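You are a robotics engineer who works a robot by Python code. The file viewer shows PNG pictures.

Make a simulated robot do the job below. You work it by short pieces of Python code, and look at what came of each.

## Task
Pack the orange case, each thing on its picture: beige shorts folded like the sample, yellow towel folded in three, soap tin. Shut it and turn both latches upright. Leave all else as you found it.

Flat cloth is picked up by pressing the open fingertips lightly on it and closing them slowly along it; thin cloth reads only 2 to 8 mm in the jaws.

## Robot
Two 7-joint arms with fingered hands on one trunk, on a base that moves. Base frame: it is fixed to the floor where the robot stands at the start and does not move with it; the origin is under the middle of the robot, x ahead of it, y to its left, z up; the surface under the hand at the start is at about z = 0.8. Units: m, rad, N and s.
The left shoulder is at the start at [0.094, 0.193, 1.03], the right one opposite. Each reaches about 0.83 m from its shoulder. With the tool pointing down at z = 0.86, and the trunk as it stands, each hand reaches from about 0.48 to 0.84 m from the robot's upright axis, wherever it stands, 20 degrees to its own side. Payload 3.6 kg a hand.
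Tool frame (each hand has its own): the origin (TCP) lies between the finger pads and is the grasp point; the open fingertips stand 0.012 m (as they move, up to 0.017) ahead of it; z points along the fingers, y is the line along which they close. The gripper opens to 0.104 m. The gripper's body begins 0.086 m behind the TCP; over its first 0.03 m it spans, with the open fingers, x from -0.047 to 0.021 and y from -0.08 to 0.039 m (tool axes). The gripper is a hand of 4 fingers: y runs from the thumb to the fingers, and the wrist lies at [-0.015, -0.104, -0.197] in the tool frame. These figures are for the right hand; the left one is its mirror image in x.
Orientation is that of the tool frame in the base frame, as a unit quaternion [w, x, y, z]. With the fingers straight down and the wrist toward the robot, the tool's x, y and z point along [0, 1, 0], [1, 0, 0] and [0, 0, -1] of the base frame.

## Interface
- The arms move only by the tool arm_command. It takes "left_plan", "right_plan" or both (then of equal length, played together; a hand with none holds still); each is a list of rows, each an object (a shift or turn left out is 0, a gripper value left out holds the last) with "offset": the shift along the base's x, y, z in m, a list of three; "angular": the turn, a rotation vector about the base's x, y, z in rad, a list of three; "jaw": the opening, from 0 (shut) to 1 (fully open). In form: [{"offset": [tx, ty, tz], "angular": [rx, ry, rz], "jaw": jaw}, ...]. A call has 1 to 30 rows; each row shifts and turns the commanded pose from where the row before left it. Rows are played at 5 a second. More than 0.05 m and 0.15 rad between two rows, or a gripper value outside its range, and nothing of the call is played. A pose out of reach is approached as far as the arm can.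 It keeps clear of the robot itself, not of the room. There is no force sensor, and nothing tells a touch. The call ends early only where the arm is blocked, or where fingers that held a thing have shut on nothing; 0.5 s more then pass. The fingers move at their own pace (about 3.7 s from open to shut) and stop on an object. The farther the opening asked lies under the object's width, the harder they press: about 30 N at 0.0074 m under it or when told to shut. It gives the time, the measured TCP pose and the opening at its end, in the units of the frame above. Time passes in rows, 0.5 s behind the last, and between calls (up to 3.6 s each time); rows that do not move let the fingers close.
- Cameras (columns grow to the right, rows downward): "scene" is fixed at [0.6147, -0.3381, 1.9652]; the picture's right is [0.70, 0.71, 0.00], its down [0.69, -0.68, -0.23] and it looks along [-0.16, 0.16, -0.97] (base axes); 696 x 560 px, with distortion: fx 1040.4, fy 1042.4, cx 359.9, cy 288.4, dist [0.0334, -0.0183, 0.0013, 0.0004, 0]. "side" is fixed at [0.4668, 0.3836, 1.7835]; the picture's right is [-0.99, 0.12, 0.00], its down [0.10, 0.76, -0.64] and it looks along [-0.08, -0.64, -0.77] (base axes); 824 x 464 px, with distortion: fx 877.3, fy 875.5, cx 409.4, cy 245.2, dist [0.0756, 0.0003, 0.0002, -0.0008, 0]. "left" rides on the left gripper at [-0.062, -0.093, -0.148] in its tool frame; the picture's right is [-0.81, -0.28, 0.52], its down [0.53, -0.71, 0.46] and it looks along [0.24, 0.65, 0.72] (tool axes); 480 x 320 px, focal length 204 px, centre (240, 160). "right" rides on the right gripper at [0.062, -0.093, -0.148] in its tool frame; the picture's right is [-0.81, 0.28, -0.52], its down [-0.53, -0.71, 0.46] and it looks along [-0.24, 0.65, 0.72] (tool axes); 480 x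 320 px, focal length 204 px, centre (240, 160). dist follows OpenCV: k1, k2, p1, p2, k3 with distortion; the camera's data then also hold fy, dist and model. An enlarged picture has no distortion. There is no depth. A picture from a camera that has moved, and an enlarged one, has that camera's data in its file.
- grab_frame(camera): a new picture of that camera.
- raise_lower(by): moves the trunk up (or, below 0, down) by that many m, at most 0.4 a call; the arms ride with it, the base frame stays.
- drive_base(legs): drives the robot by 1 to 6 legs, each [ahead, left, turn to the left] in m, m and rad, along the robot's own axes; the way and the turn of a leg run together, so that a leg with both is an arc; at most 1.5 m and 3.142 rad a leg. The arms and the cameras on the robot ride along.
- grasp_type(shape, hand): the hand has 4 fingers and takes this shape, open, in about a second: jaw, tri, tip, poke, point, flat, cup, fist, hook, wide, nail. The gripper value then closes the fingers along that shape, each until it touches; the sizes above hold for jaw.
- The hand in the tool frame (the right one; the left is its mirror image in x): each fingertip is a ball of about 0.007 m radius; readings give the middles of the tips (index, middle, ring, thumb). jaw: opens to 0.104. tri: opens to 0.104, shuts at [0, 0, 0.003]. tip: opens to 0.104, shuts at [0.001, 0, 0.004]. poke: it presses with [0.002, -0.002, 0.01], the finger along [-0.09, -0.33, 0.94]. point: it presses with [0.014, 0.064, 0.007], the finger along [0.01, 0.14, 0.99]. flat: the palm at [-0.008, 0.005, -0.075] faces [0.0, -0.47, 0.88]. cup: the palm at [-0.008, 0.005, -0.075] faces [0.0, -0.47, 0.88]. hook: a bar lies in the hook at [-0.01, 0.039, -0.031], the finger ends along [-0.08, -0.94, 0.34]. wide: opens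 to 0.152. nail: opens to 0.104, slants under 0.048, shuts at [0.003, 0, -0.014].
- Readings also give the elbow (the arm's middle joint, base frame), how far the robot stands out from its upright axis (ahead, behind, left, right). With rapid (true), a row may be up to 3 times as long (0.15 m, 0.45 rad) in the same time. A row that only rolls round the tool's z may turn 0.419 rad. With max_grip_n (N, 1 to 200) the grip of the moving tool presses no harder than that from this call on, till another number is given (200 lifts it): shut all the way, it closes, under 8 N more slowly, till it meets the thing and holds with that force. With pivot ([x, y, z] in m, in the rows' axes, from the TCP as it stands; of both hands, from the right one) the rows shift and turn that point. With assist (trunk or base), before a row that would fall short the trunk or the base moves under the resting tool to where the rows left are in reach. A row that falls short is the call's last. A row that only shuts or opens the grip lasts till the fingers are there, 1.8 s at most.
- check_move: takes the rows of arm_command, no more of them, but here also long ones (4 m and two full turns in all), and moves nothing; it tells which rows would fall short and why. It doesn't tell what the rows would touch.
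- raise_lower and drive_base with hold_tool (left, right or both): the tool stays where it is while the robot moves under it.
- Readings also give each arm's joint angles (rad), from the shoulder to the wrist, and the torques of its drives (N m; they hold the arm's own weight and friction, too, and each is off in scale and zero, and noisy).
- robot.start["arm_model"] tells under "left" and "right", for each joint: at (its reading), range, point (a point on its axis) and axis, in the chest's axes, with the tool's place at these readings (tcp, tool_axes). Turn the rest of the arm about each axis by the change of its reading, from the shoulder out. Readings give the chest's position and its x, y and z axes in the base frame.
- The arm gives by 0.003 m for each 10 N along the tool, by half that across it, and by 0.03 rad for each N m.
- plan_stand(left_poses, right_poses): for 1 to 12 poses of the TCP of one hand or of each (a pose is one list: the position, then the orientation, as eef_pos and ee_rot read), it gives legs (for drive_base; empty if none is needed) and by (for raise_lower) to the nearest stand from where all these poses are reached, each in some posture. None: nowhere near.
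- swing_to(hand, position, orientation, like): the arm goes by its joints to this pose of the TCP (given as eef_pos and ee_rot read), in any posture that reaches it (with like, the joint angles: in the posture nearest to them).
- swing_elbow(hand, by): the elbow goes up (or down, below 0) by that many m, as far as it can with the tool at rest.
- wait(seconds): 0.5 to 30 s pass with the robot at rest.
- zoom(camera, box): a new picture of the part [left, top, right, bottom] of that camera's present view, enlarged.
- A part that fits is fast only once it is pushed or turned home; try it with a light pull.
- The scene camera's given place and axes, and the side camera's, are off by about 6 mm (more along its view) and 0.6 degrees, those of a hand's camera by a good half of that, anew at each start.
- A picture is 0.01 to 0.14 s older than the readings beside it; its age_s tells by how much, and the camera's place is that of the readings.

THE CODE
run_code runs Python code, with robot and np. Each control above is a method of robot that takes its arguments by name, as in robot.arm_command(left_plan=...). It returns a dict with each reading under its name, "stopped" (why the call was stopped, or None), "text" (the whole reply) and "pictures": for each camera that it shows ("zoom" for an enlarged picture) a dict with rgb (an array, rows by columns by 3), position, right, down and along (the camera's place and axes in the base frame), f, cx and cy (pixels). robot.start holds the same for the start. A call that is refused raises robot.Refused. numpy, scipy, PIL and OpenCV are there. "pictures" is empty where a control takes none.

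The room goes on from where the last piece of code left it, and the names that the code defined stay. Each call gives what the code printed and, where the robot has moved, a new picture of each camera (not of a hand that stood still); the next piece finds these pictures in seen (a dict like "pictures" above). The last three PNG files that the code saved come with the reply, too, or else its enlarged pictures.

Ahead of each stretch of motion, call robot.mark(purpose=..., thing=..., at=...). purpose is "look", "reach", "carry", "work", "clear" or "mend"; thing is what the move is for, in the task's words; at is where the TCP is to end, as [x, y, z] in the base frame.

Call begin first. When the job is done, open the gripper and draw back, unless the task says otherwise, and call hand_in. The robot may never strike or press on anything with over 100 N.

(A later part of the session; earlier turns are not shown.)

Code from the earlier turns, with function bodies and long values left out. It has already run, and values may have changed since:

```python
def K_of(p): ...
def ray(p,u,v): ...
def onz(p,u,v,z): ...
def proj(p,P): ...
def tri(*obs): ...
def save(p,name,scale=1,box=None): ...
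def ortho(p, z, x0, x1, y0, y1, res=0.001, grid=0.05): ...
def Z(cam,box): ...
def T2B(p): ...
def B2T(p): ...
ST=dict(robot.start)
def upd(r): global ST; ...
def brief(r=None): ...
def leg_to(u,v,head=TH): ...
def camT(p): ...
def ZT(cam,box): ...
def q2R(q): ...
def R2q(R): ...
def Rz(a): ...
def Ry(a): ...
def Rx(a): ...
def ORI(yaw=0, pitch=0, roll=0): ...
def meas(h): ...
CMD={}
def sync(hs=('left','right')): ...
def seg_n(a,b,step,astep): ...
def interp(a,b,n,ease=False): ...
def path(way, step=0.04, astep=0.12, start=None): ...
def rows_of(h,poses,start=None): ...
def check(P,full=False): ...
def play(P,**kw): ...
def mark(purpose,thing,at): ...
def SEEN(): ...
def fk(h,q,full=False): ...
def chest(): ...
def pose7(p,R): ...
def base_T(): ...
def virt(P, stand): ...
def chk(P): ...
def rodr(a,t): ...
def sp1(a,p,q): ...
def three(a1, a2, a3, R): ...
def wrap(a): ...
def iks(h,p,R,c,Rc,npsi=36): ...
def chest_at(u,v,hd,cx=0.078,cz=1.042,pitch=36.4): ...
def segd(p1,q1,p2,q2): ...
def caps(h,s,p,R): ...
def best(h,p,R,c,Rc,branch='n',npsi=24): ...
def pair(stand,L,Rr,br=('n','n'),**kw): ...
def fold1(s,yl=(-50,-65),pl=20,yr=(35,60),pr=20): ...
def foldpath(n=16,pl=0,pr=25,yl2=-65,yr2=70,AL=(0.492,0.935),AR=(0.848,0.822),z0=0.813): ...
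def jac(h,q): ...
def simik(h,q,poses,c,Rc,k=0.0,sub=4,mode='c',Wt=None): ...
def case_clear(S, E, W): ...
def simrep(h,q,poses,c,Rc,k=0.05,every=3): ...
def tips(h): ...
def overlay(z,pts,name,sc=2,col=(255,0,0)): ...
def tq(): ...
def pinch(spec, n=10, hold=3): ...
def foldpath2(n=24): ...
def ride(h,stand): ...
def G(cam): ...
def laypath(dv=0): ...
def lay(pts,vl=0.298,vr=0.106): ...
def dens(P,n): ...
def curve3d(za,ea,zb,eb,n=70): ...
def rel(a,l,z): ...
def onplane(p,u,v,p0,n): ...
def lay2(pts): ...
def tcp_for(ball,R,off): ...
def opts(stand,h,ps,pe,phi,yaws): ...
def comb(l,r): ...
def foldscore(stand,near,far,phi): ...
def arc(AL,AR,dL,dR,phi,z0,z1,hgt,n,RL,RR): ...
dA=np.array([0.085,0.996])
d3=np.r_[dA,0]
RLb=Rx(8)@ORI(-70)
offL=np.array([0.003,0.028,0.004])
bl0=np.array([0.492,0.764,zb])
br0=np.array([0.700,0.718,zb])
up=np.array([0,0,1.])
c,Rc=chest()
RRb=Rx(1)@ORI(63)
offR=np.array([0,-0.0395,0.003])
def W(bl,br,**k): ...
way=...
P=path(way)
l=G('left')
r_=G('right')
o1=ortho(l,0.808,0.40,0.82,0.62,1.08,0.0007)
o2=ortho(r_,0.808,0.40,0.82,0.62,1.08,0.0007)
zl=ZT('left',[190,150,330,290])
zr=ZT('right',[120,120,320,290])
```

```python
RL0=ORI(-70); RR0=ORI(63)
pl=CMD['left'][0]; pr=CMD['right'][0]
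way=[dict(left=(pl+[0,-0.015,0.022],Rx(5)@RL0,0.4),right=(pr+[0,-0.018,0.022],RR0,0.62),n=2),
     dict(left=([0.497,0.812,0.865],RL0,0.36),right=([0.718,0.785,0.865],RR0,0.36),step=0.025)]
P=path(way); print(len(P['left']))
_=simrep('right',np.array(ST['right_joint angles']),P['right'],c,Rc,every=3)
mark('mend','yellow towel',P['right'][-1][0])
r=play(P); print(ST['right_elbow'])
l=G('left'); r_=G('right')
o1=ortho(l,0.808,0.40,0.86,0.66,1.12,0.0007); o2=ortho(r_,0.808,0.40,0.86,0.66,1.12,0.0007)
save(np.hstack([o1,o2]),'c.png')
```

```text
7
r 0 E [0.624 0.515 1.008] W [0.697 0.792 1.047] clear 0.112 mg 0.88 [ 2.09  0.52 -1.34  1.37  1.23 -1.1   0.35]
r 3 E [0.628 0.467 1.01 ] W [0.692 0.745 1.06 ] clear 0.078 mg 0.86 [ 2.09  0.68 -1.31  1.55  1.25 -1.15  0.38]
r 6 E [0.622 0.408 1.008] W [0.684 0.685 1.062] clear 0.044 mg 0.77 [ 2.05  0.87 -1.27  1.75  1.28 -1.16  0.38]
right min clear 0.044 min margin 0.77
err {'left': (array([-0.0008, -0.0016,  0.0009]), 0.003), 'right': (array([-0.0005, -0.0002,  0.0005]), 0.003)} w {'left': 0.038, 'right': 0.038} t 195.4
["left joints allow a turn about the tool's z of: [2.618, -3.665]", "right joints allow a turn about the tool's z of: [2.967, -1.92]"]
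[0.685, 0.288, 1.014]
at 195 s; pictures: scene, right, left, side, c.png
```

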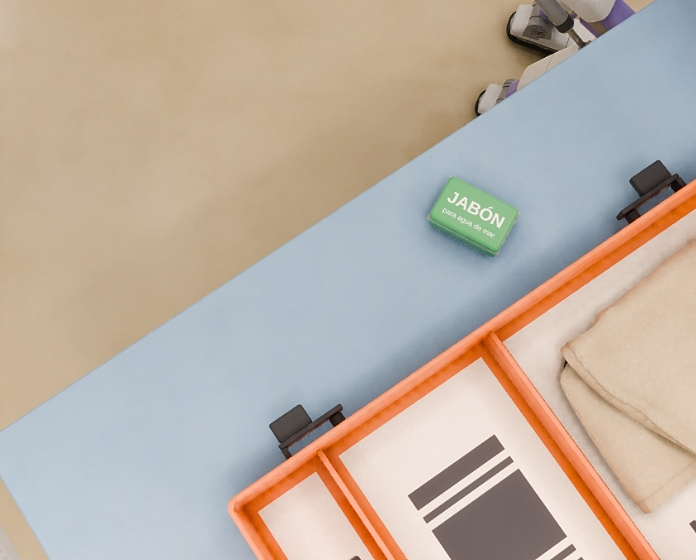

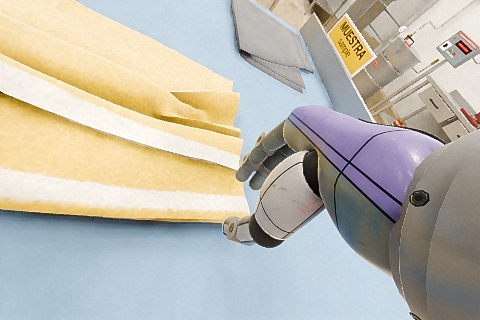

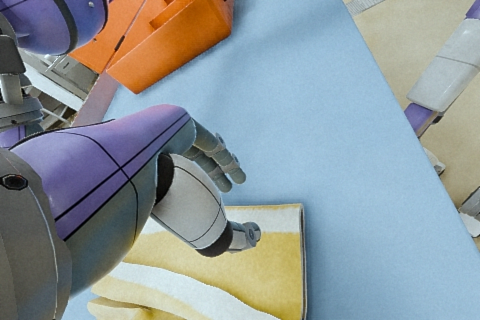

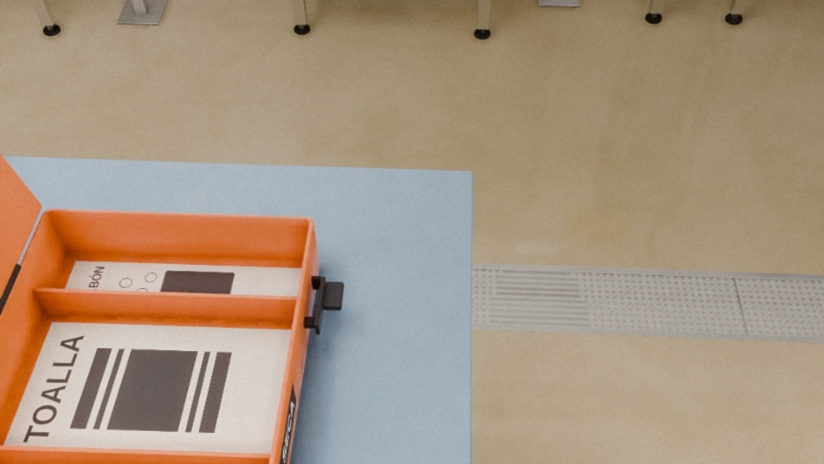

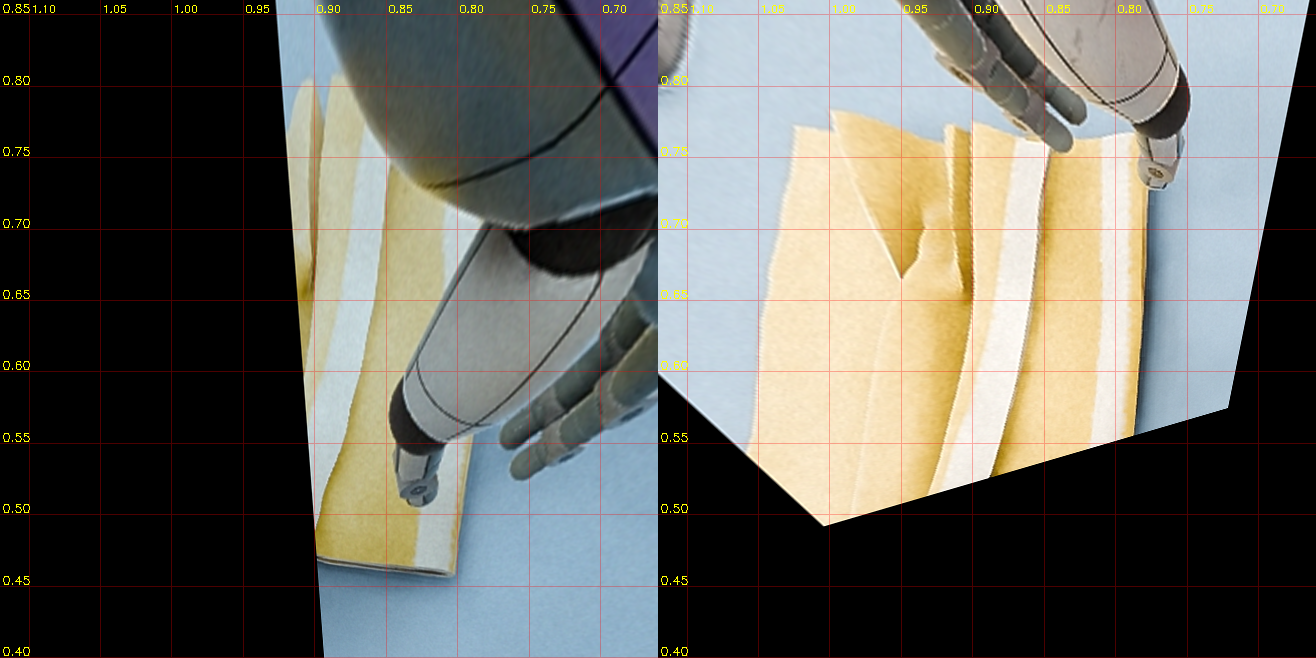

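```python
gL=np.array([0.497,0.824,0.8155]); gR=np.array([0.716,0.806,0.8155])
def Wp(a,b,ph,**k): return dict(left=(a,Rx(ph)@RL0,None),right=(b,Rx(ph)@RR0,None),**k)
way=[Wp(gL,gR,0),Wp([0.49,0.84,0.90],[0.724,0.82,0.90],0),Wp([0.495,0.875,0.99],[0.728,0.852,0.99],-5),Wp([0.503,0.97,0.92],[0.735,0.95,0.92],-15),Wp([0.508,1.035,0.835],[0.74,1.015,0.835],-24)]
P=path(way); check(P)
_=simrep('right',np.array(ST['right_joint angles']),P['right'],c,Rc,every=3)
_=simrep('left',np.array(ST['left_joint angles']),P['left'],c,Rc,every=3)
```

```text
right hand would fall short: row 13, 14, 15 (row 13: the arm is stretched; short by 0.019 m and 0.035 rad; no clear posture reaches the last pose from here; it does with the base 0.141 m ahead and 0.141 to the left; with assist the robot looks for a place from which the rows are in reach)
left fingertips at the last pose, as now bent (base frame): [[0.683, 0.901, 0.843], [0.699, 0.903, 0.84], [0.715, 0.907, 0.842], [0.679, 0.95, 0.823]]
right fingertips at the last pose, as now bent (base frame): [[0.92, 0.887, 0.821], [0.933, 0.877, 0.825], [0.947, 0.869, 0.83], [0.894, 0.847, 0.843]]
r 0 E [0.623 0.415 1.002] W [0.683 0.696 1.038] clear 0.042 mg 0.78 [ 2.04  0.84 -1.33  1.73  1.24 -1.1   0.41]
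r 3 E [0.627 0.438 1.014] W [0.687 0.715 1.069] clear 0.063 mg 0.84 [ 2.09  0.77 -1.3   1.65  1.27 -1.17  0.38]
r 6 E [0.626 0.49  1.061] W [0.693 0.753 1.163] clear 0.132 mg 0.64 [ 2.27  0.6  -1.26  1.43  1.37 -1.37  0.31]
r 9 E [0.604 0.578 1.078] W [0.698 0.837 1.167] clear 0.177 mg 0.58 [ 2.33  0.31 -1.31  1.04  1.34 -1.42  0.19]
r 12 E [0.461 0.739 1.08 ] W [0.686 0.919 1.101] clear 0.178 mg -0.26 [ 2.35 -0.39 -1.33 -0.22  1.34 -1.28 -0.37]
r 14 E [0.493 0.723 1.041] W [0.667 0.955 1.048] clear 0.169 mg 0.12 [ 2.22 -0.28 -1.45  0.15  1.22 -1.36 -0.11]
right min clear 0.036 min margin -0.26
l 0 E [0.231 1.062 0.971] W [0.475 0.921 1.037] clear 0.133 mg 0.63 [ 1.94  0.61 -1.22  1.89  1.78 -1.28 -0.6 ]
l 3 E [0.226 1.068 0.985] W [0.471 0.938 1.069] clear 0.152 mg 0.64 [ 1.98  0.64 -1.17  1.87  1.85 -1.34 -0.61]
l 6 E [0.229 1.07  1.022] W [0.472 0.978 1.151] clear 0.203 mg 0.51 [ 2.11  0.63 -1.06  1.72  2.03 -1.5  -0.64]
l 9 E [0.216 1.075 1.008] W [0.477 1.058 1.131] clear 0.207 mg 0.42 [ 2.04  0.67 -1.    1.51  2.11 -1.59 -0.85]
l 12 E [0.214 1.071 0.976] W [0.483 1.151 1.047] clear 0.139 mg 0.32 [ 1.92  0.66 -0.98  1.19  2.15 -1.69 -1.17]
l 14 E [0.242 1.055 0.962] W [0.486 1.21  0.973] clear 0.106 mg 0.19 [ 1.89  0.56 -0.98  0.78  2.14 -1.82 -1.45]
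left min clear 0.106 min margin 0.19
at 195 s; pictures: scene, side
```

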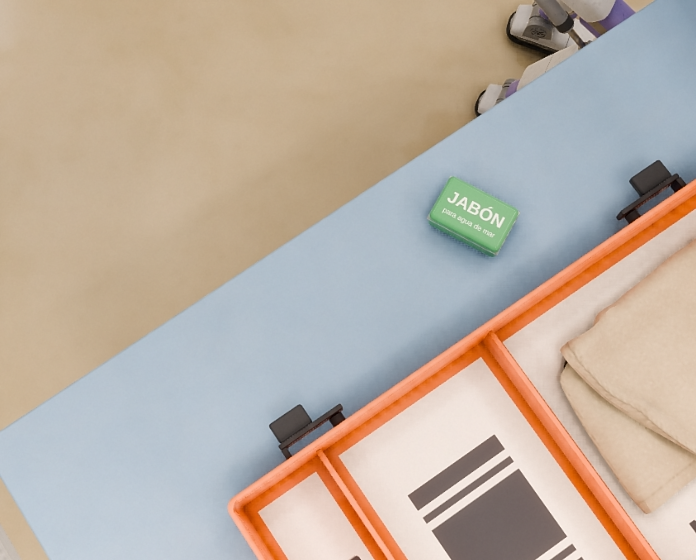

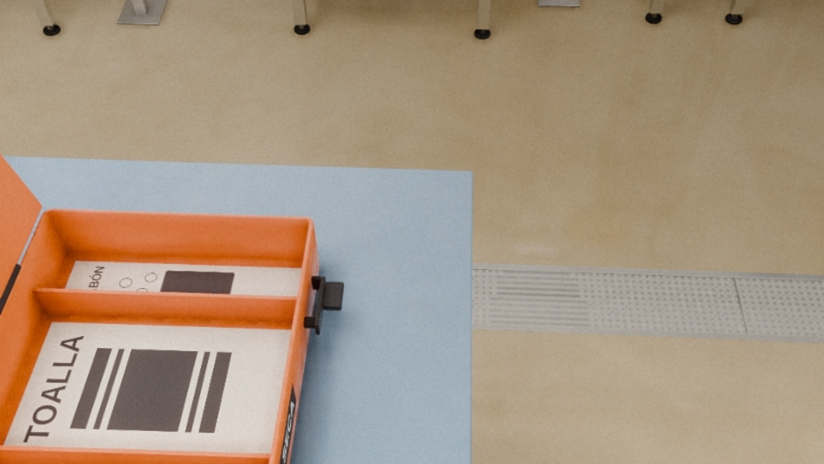

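```python
P=path([Wp(gL+[0,0,0.012],gR+[0,0,0.012],0,n=2),Wp(gL,gR,0,n=3)])
mark('reach','yellow towel',gR)
r=play(P); tq()
mark('work','yellow towel',gR+[0.008,0.016,0.05])
r=play(pinch({'left':(-0.016,0.0),'right':(0.016,0.0)},n=8,hold=3)); tq()
pl=CMD['left'][0]; pr=CMD['right'][0]
r=play(path([Wp(pl+[0,0,0.012],pr+[0,0,0.012],0,n=2),Wp(pl+[0,0,0.055],pr+[0,0,0.055],0,n=3)]))
l=G('left'); r_=G('right'); save(np.hstack([l['rgb'],r_['rgb']]),'b.png',1.8)
```

```text
err {'left': (array([-0.0007, -0.0007,  0.0014]), 0.005), 'right': (array([ 0.0001, -0.0001,  0.0018]), 0.003)} w {'left': 0.0383, 'right': 0.037} t 196.9
["left joints allow a turn about the tool's z of: [2.094, -3.142]", "right joints allow a turn about the tool's z of: [2.793, -1.745]"]
tqL [13.35, 0.66, 5.31, 1.18, 0.26, 0.29, 0.07] tqR [13.79, 1.05, 6.85, 0.51, -0.32, 0.17, 0.11]
tipsL [[-0.0064, 0.026, 0.0039], [0.0114, 0.0259, 0.0041], [0.0265, 0.0264, 0.0004], [0.0003, -0.0274, 0.003]]
tipsR [[0.0056, 0.0256, 0.0034], [-0.011, 0.0257, 0.0027], [-0.0268, 0.0258, 0.0004], [0.0003, -0.0274, 0.0027]]
err {'left': (array([-0.0002, -0.0016,  0.0025]), 0.004), 'right': (array([-0.0008, -0.0001,  0.0021]), 0.002)} w {'left': 0.0, 'right': 0.0} t 199.7
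["left joints allow a turn about the tool's z of: [2.618, -3.142]", "right joints allow a turn about the tool's z of: [2.618, -1.571]"]
tqL [12.94, 2.17, 4.68, 0.94, 0.08, -0.15, 0.01] tqR [14.78, 1.3, 6.81, -0.25, -0.5, 0.26, 0.03]
tipsL [[-0.0071, 0.0052, 0.0046], [0.0133, 0.004, 0.0047], [0.0271, 0.0005, 0.0004], [0.0034, -0.0049, 0.0029]]
tipsR [[0.0069, 0.001, 0.0037], [-0.0096, -0.0005, 0.0019], [-0.0272, -0.0004, 0.0001], [0.003, -0.013, 0.0045]]
err {'left': (array([-0.0001, -0.0008,  0.    ]), 0.003), 'right': (array([-0.0004,  0.    ,  0.0002]), 0.003)} w {'left': 0.0, 'right': 0.0} t 201.3
["left joints allow a turn about the tool's z of: [2.618, -3.84]", "right joints allow a turn about the tool's z of: [2.618, -1.571]"]
at 201 s; pictures: scene, right, left, side, b.png
```

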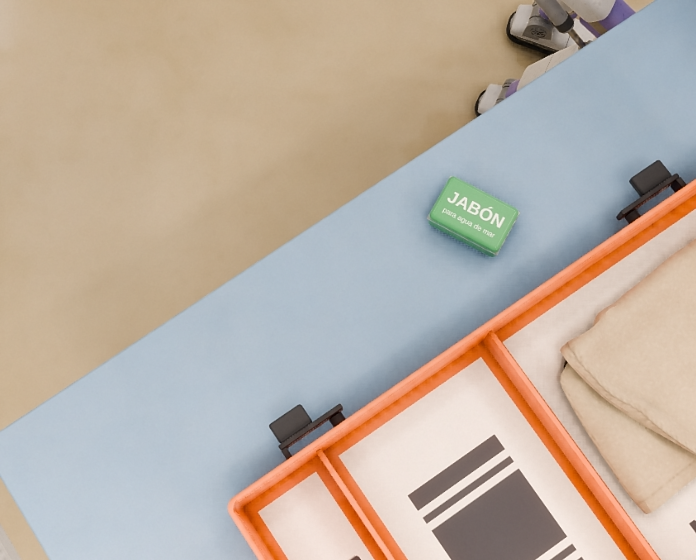

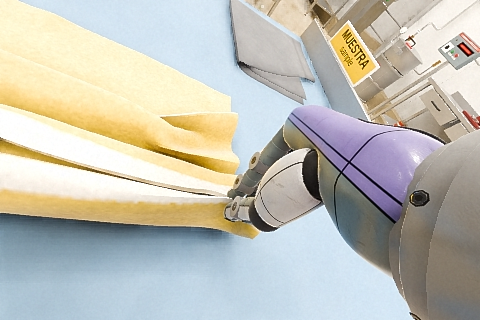

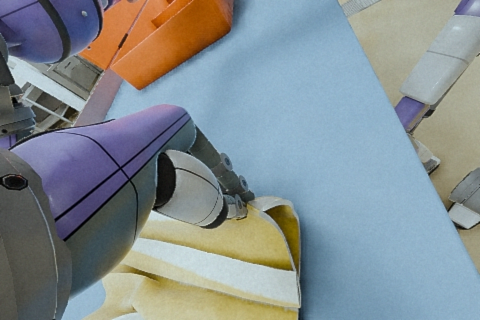

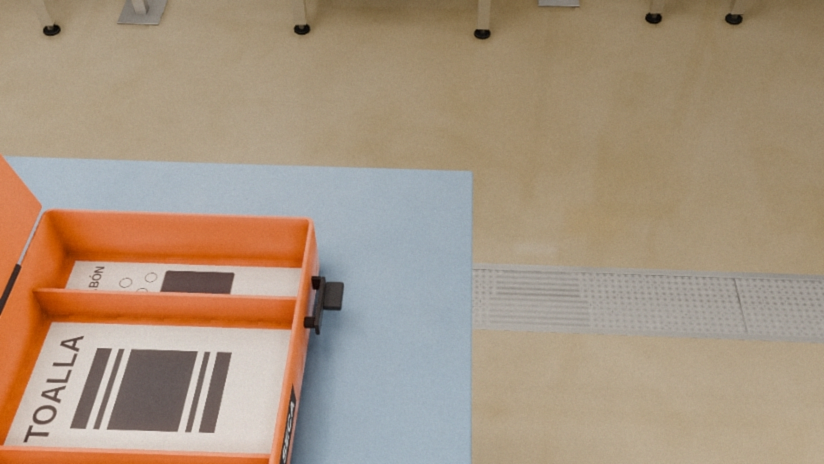

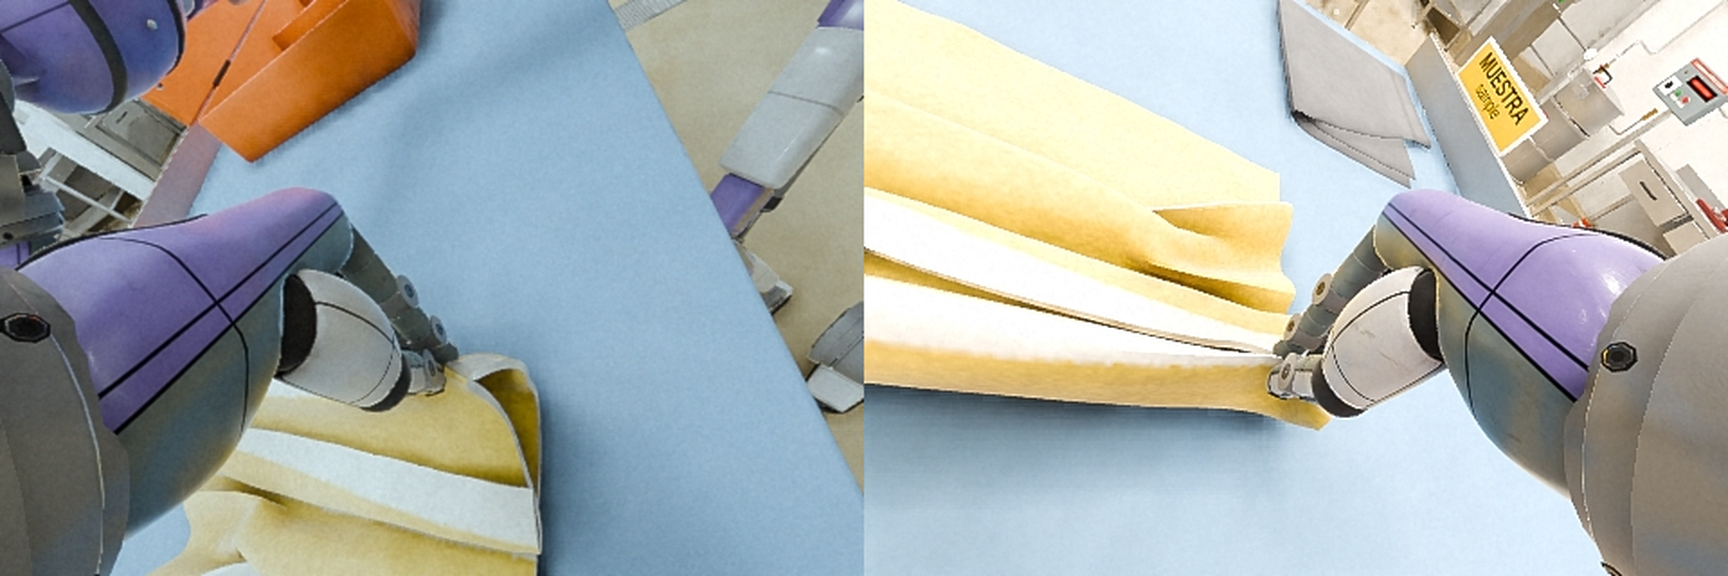

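```python
pl=CMD['left'][0]; pr=CMD['right'][0]; print(pl,pr)
def sh(d,z): return (np.r_[pl[:2]+np.array(dA)*d,z],np.r_[pr[:2]+np.array(dA)*d,z])
way=[Wp(*sh(-0.02,0.93),0,step=0.025),Wp(*sh(-0.08,0.975),0,step=0.025),Wp(*sh(-0.175,0.99),0,step=0.025)]
P=path(way); print(len(P['left'])); check(P)
_=simrep('right',np.array(ST['right_joint angles']),P['right'],c,Rc,every=3)
_=simrep('left',np.array(ST['left_joint angles']),P['left'],c,Rc,every=3)
```

```text
[0.4915 0.839  0.8705] [0.7233 0.8203 0.8705]
10
every row is in reach
left fingertips at the last pose, as now bent (base frame): [[0.581, 0.564, 0.986], [0.601, 0.567, 0.985], [0.614, 0.573, 0.99], [0.591, 0.573, 0.987]]
right fingertips at the last pose, as now bent (base frame): [[0.808, 0.513, 0.986], [0.82, 0.502, 0.987], [0.834, 0.493, 0.99], [0.802, 0.501, 0.986]]
r 0 E [0.627 0.438 1.024] W [0.689 0.714 1.088] clear 0.072 mg 0.81 [ 2.13  0.77 -1.3   1.64  1.31 -1.19  0.37]
r 3 E [0.624 0.415 1.044] W [0.686 0.681 1.142] clear 0.080 mg 0.70 [ 2.21  0.84 -1.23  1.69  1.4  -1.3   0.34]
r 6 E [0.612 0.365 1.052] W [0.68  0.617 1.176] clear 0.080 mg 0.62 [ 2.24  1.   -1.15  1.79  1.51 -1.39  0.29]
r 9 E [0.585 0.307 1.05 ] W [0.674 0.546 1.187] clear 0.078 mg 0.59 [ 2.23  1.2  -1.08  1.89  1.62 -1.42  0.2 ]
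right min clear 0.072 min margin 0.59
l 0 E [0.229 1.068 0.996] W [0.469 0.936 1.088] clear 0.165 mg 0.64 [ 2.02  0.63 -1.16  1.87  1.88 -1.36 -0.59]
l 3 E [0.252 1.058 1.025] W [0.467 0.902 1.142] clear 0.203 mg 0.61 [ 2.13  0.55 -1.12  1.88  1.93 -1.4  -0.45]
l 6 E [0.288 1.035 1.051] W [0.461 0.839 1.176] clear 0.211 mg 0.59 [ 2.22  0.42 -1.11  1.92  1.92 -1.37 -0.25]
l 9 E [0.325 0.999 1.071] W [0.455 0.768 1.187] clear 0.199 mg 0.57 [ 2.29  0.25 -1.14  1.94  1.86 -1.31 -0.05]
left min clear 0.165 min margin 0.57
at 201 s; pictures: scene, side
```

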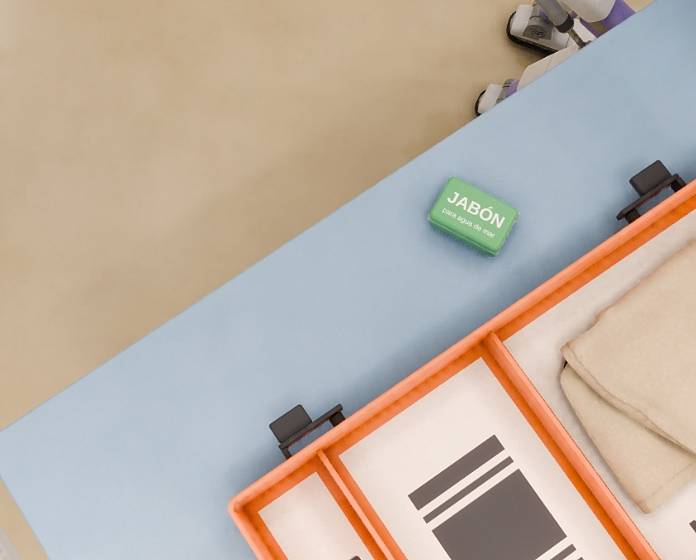

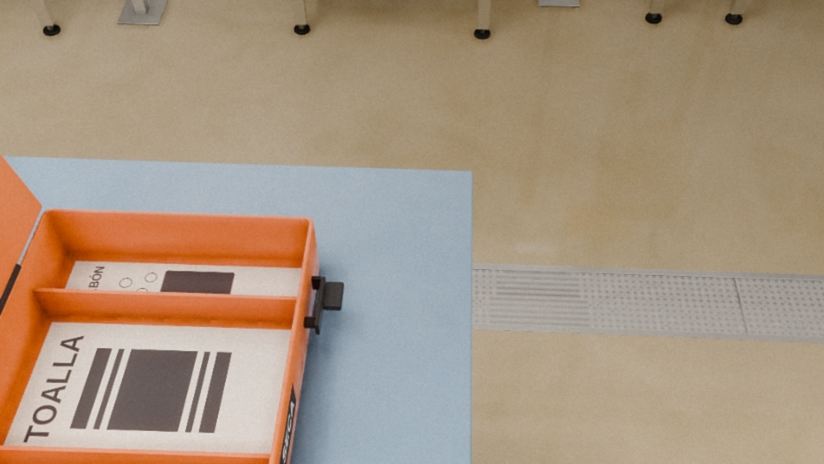

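```python
mark('mend','yellow towel',P['right'][-1][0])
r=play(P)
l=G('left'); r_=G('right'); save(np.hstack([l['rgb'],r_['rgb']]),'b.png',1.8)
o1=ortho(l,0.804,0.36,0.86,0.55,1.10,0.0009); o2=ortho(r_,0.804,0.36,0.86,0.55,1.10,0.0009)
save(np.hstack([o1,o2]),'c.png')
```

```text
err {'left': (array([-0.0003, -0.0008,  0.0004]), 0.003), 'right': (array([-0.0004,  0.0001,  0.0001]), 0.003)} w {'left': 0.0, 'right': 0.0} t 203.8
["left joints allow a turn about the tool's z of: [2.618, -0.873]", "right joints allow a turn about the tool's z of: [3.142, -2.094]"]
at 204 s; pictures: scene, right, left, side, b.png, c.png
```

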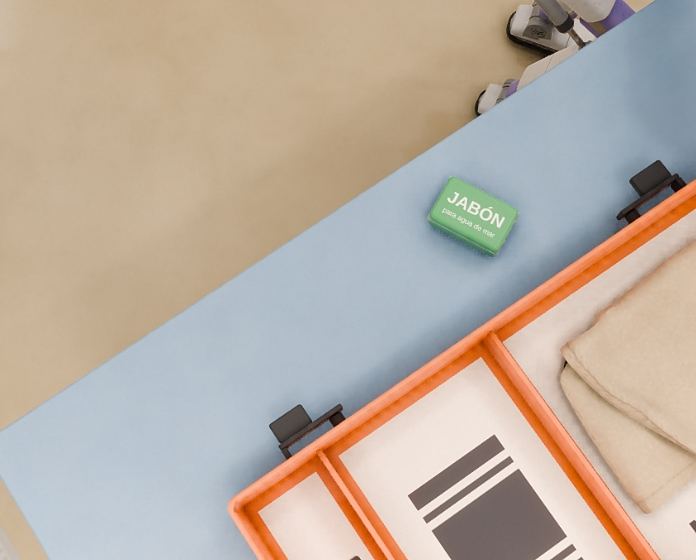

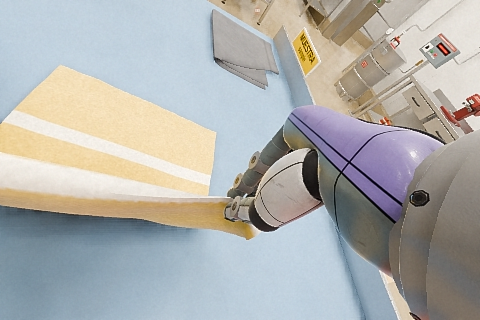

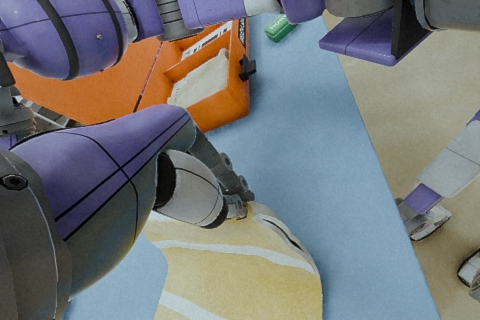

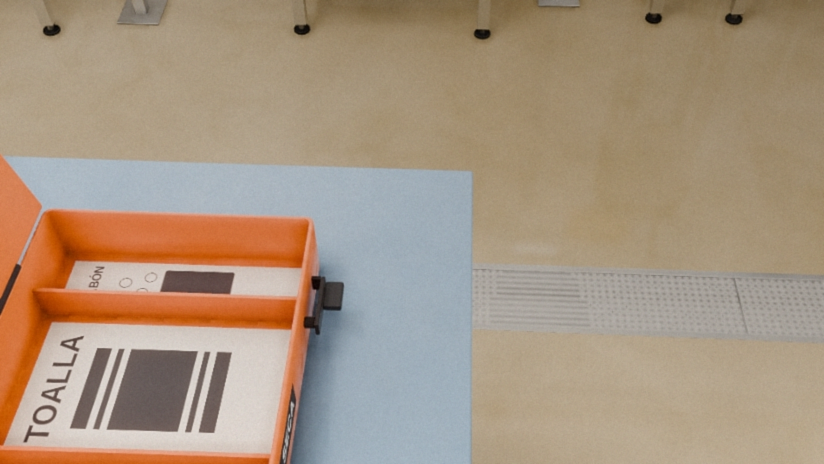

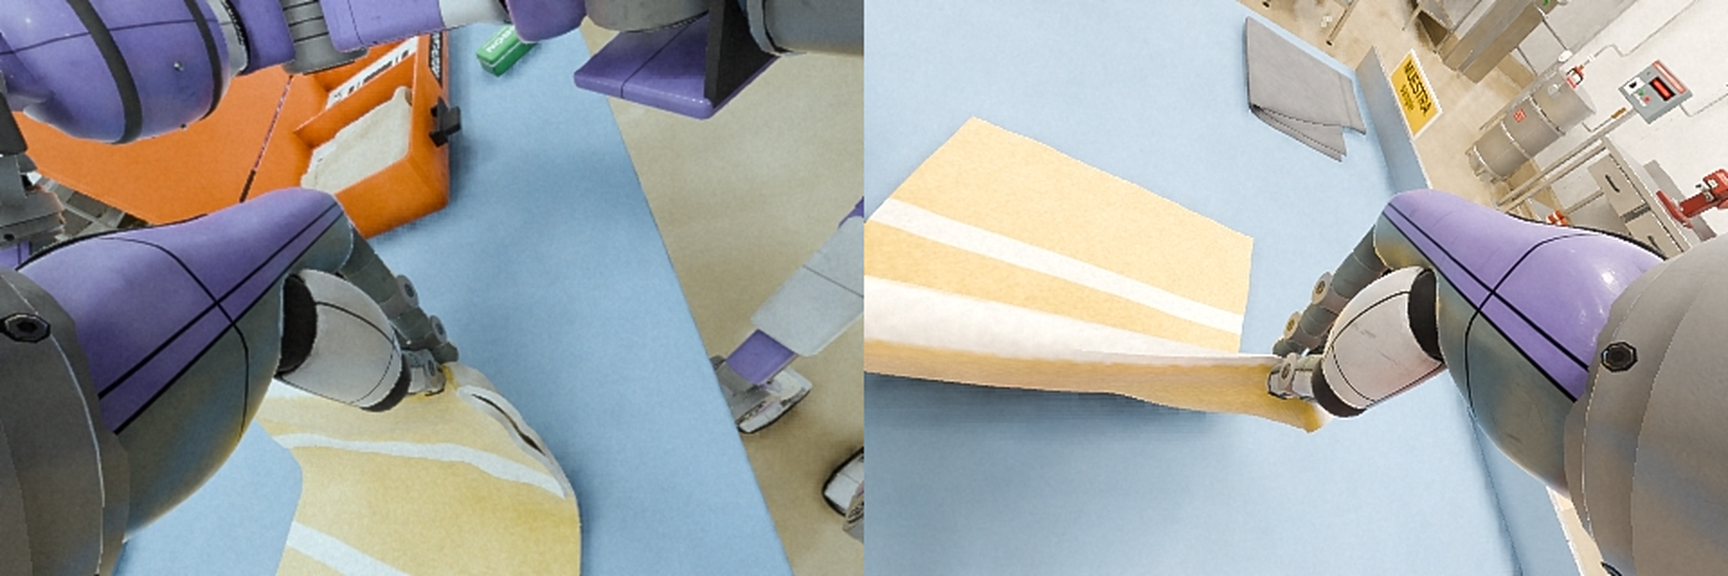

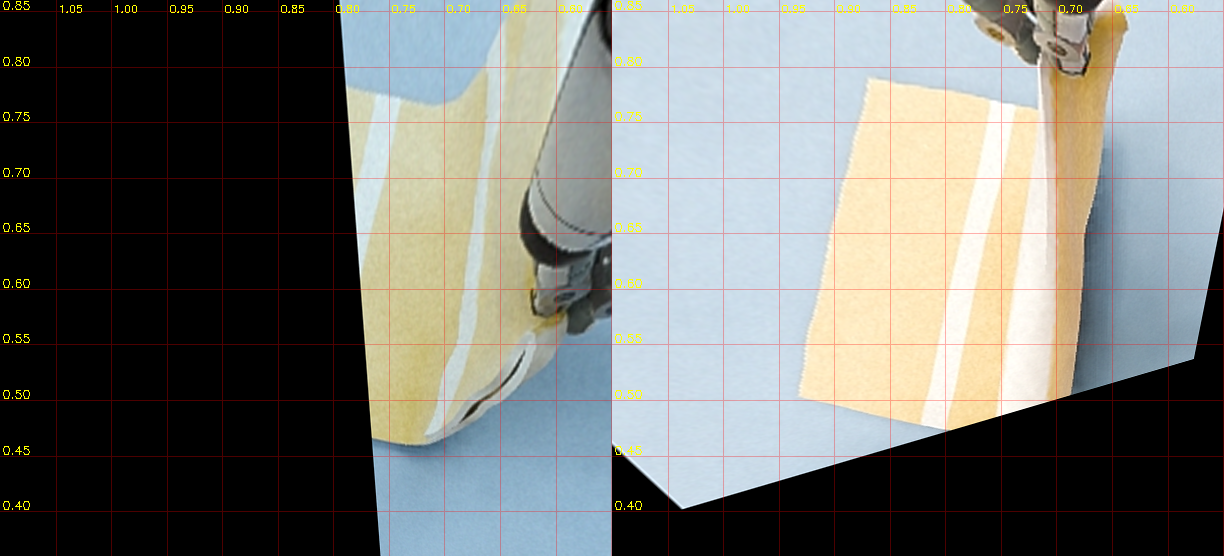

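```python
zl=ZT('left',[140,170,340,320]); zr=ZT('right',[130,150,280,260])
save(zl,'a.png',2); save(zr,'b.png',2)
print(l['position'],r_['position'])
# stripe pattern from early pictures
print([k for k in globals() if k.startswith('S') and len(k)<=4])
```

```text
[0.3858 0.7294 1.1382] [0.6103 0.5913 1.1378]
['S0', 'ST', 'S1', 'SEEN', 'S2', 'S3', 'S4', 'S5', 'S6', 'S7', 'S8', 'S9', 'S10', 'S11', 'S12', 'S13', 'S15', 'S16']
at 205 s; pictures: a.png, b.png
```

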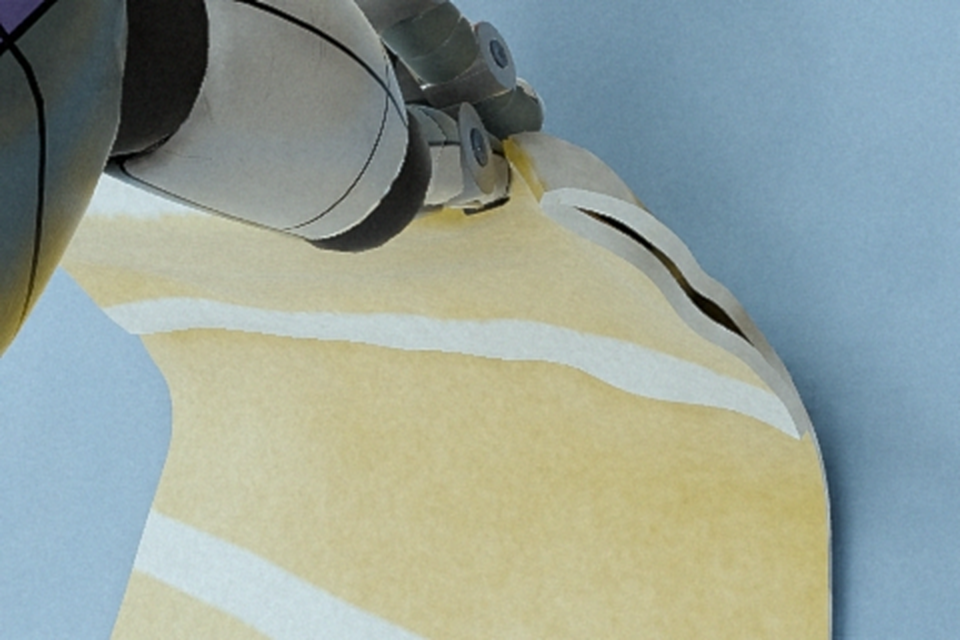

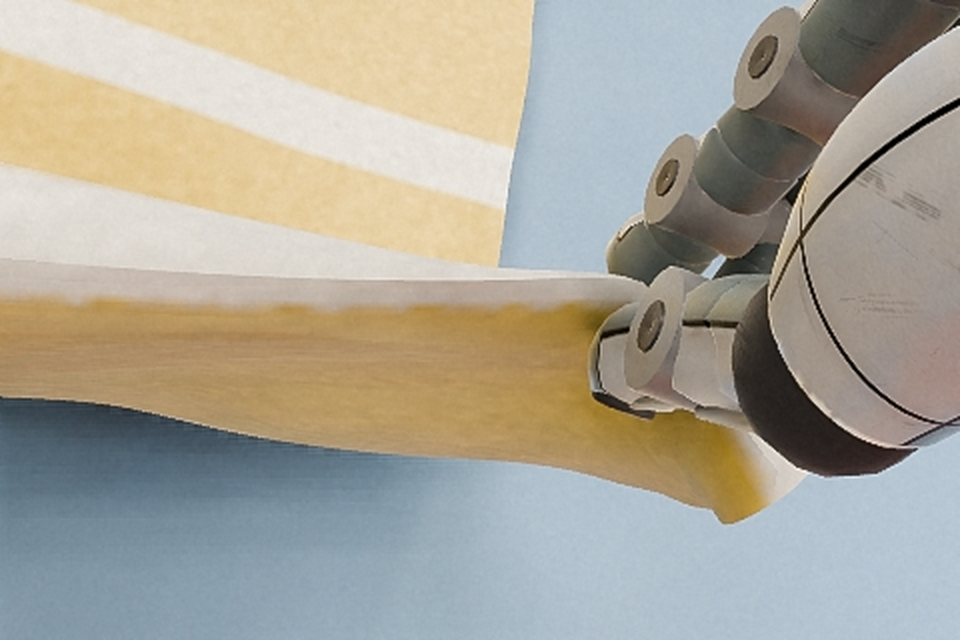

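```python
dB=np.array([0.214,0.977])
EL=np.array([0.537,0.9235]); ER=np.array([0.763,0.874])
def SB(sl,sr,z): return (np.r_[EL+dB*sl,z],np.r_[ER+dB*sr,z])
way=[Wp(*SB(-0.19,-0.175,1.0),0,step=0.028),Wp(*SB(-0.11,-0.115,0.95),-4,step=0.025),Wp(*SB(0.0,-0.014,0.858),-13,step=0.022),Wp(*SB(0.036,0.02,0.83),-16,step=0.016)]
P=path(way); print(len(P['left']),P['left'][-1][0],P['right'][-1][0]); check(P)
_=simrep('right',np.array(ST['right_joint angles']),P['right'],c,Rc,every=3)
_=simrep('left',np.array(ST['left_joint angles']),P['left'],c,Rc,every=3)
print([round(float(np.linalg.norm(a[0]-b[0])),3) for a,b in zip(P['left'],P['right'])])
```

```text
17 [0.5447 0.9587 0.83  ] [0.7673 0.8935 0.83  ]
every row is in reach
left fingertips at the last pose, as now bent (base frame): [[0.701, 0.841, 0.828], [0.72, 0.842, 0.825], [0.734, 0.85, 0.828], [0.71, 0.849, 0.826]]
right fingertips at the last pose, as now bent (base frame): [[0.911, 0.747, 0.825], [0.923, 0.735, 0.829], [0.937, 0.726, 0.834], [0.905, 0.733, 0.83]]
r 0 E [0.594 0.324 1.055] W [0.68  0.565 1.191] clear 0.083 mg 0.59 [ 2.26  1.14 -1.12  1.84  1.6  -1.41  0.22]
r 3 E [0.615 0.375 1.057] W [0.695 0.621 1.186] clear 0.085 mg 0.59 [ 2.26  0.97 -1.15  1.71  1.51 -1.42  0.24]
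r 6 E [0.625 0.419 1.047] W [0.704 0.676 1.154] clear 0.085 mg 0.62 [ 2.22  0.83 -1.21  1.61  1.42 -1.39  0.25]
r 9 E [0.629 0.468 1.037] W [0.714 0.732 1.12 ] clear 0.100 mg 0.64 [ 2.19  0.67 -1.26  1.45  1.34 -1.37  0.24]
r 12 E [0.623 0.523 1.027] W [0.723 0.788 1.085] clear 0.131 mg 0.66 [ 2.16  0.5  -1.31  1.24  1.28 -1.35  0.19]
r 15 E [0.608 0.577 1.02 ] W [0.731 0.837 1.056] clear 0.148 mg 0.69 [ 2.14  0.32 -1.34  0.97  1.24 -1.31  0.1 ]
r 16 E [0.599 0.597 1.019] W [0.733 0.852 1.047] clear 0.147 mg 0.65 [ 2.14  0.25 -1.34  0.86  1.24 -1.3   0.06]
right min clear 0.083 min margin 0.58
l 0 E [0.312 1.011 1.075] W [0.462 0.792 1.191] clear 0.203 mg 0.60 [ 2.3   0.31 -1.15  1.91  1.91 -1.32 -0.14]
l 3 E [0.286 1.036 1.053] W [0.479 0.864 1.183] clear 0.214 mg 0.60 [ 2.23  0.42 -1.11  1.82  1.96 -1.4  -0.34]
l 6 E [0.259 1.054 1.017] W [0.492 0.933 1.14 ] clear 0.196 mg 0.58 [ 2.1   0.53 -1.09  1.74  1.97 -1.43 -0.56]
l 9 E [0.241 1.061 0.988] W [0.502 0.991 1.092] clear 0.161 mg 0.57 [ 1.99  0.58 -1.06  1.62  1.99 -1.44 -0.76]
l 12 E [0.233 1.06  0.965] W [0.512 1.049 1.043] clear 0.130 mg 0.52 [ 1.9   0.59 -1.04  1.44  2.01 -1.48 -0.97]
l 15 E [0.239 1.054 0.953] W [0.521 1.098 1.003] clear 0.109 mg 0.46 [ 1.86  0.56 -1.02  1.22  2.04 -1.55 -1.16]
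l 16 E [0.243 1.051 0.95 ] W [0.523 1.112 0.991] clear 0.103 mg 0.43 [ 1.85  0.55 -1.02  1.14  2.04 -1.57 -1.22]
left min clear 0.103 min margin 0.43
[0.232, 0.232, 0.232, 0.232, 0.231, 0.231, 0.231, 0.231, 0.231, 0.232, 0.232, 0.232, 0.232, 0.232, 0.232, 0.232, 0.232]
at 205 s; pictures: scene, side
```

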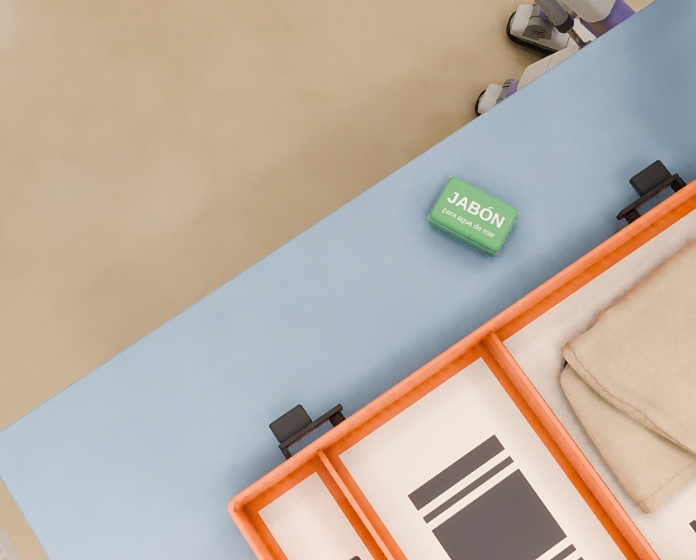

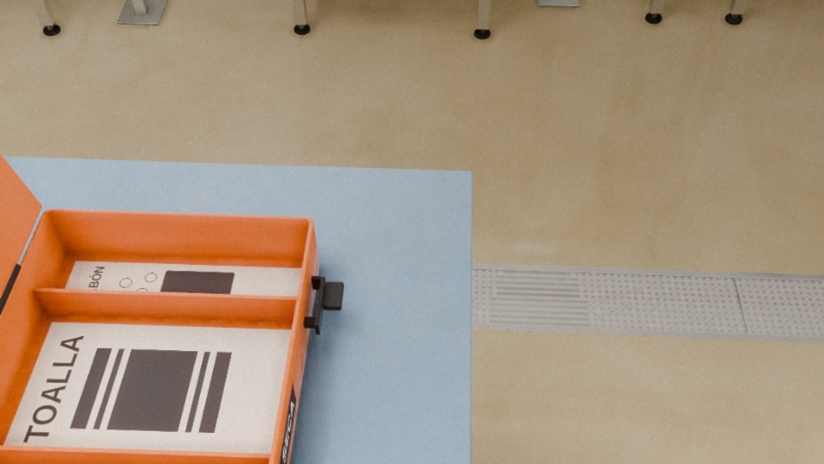

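```python
mark('work','yellow towel',P['right'][-1][0])
r=play(P)
pl=CMD['left'][0]; pr=CMD['right'][0]; b3=np.r_[dB,0]
way=[dict(left=(pl+up*0.004,Rx(-13)@RL0,0.52),right=(pr+up*0.004,Rx(-13)@RR0,0.38),n=5),
     dict(left=(pl+up*0.03-b3*0.025,ORI(-78),0.52),right=(pr+up*0.03-b3*0.02,ORI(63),0.38),n=4)]
mark('clear','yellow towel',way[-1]['right'][0])
r=play(path(way)); tq()
l=G('left'); r_=G('right'); save(np.hstack([l['rgb'],r_['rgb']]),'b.png',1.8)
o1=ortho(l,0.809,0.42,0.86,0.62,1.05,0.0007); o2=ortho(r_,0.809,0.42,0.86,0.62,1.05,0.0007)
save(np.hstack([o1,o2]),'c.png')
```

```text
err {'left': (array([ 0.0001, -0.0005,  0.0002]), 0.006), 'right': (array([ 0.0005, -0.0001,  0.0004]), 0.003)} w {'left': 0.0, 'right': 0.0} t 208.8
["left joints allow a turn about the tool's z of: [0.698, -4.363]", "right joints allow a turn about the tool's z of: [1.222, -0.349]"]
err {'left': (array([-0.0004,  0.0005,  0.0005]), 0.004), 'right': (array([0.0009, 0.0004, 0.001 ]), 0.003)} w {'left': 0.0548, 'right': 0.0409} t 211.3
["left joints allow a turn about the tool's z of: [1.745, -4.189]", "right joints allow a turn about the tool's z of: [1.92, -0.873]"]
tqL [17.25, 0.14, 5.9, 1.28, 0.71, 0.24, 0.02] tqR [18.65, -0.16, 7.35, 0.52, 0.02, 0.4, 0.06]
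tipsL [[-0.0055, 0.0336, 0.0043], [0.0112, 0.0332, 0.0042], [0.0284, 0.035, -0.0001], [0.0004, -0.0349, 0.0036]]
tipsR [[0.0059, 0.0277, 0.0035], [-0.011, 0.0278, 0.0025], [-0.0283, 0.027, 0.0001], [0.0002, -0.0278, 0.0027]]
at 211 s; pictures: scene, right, left, side, b.png, c.png
```

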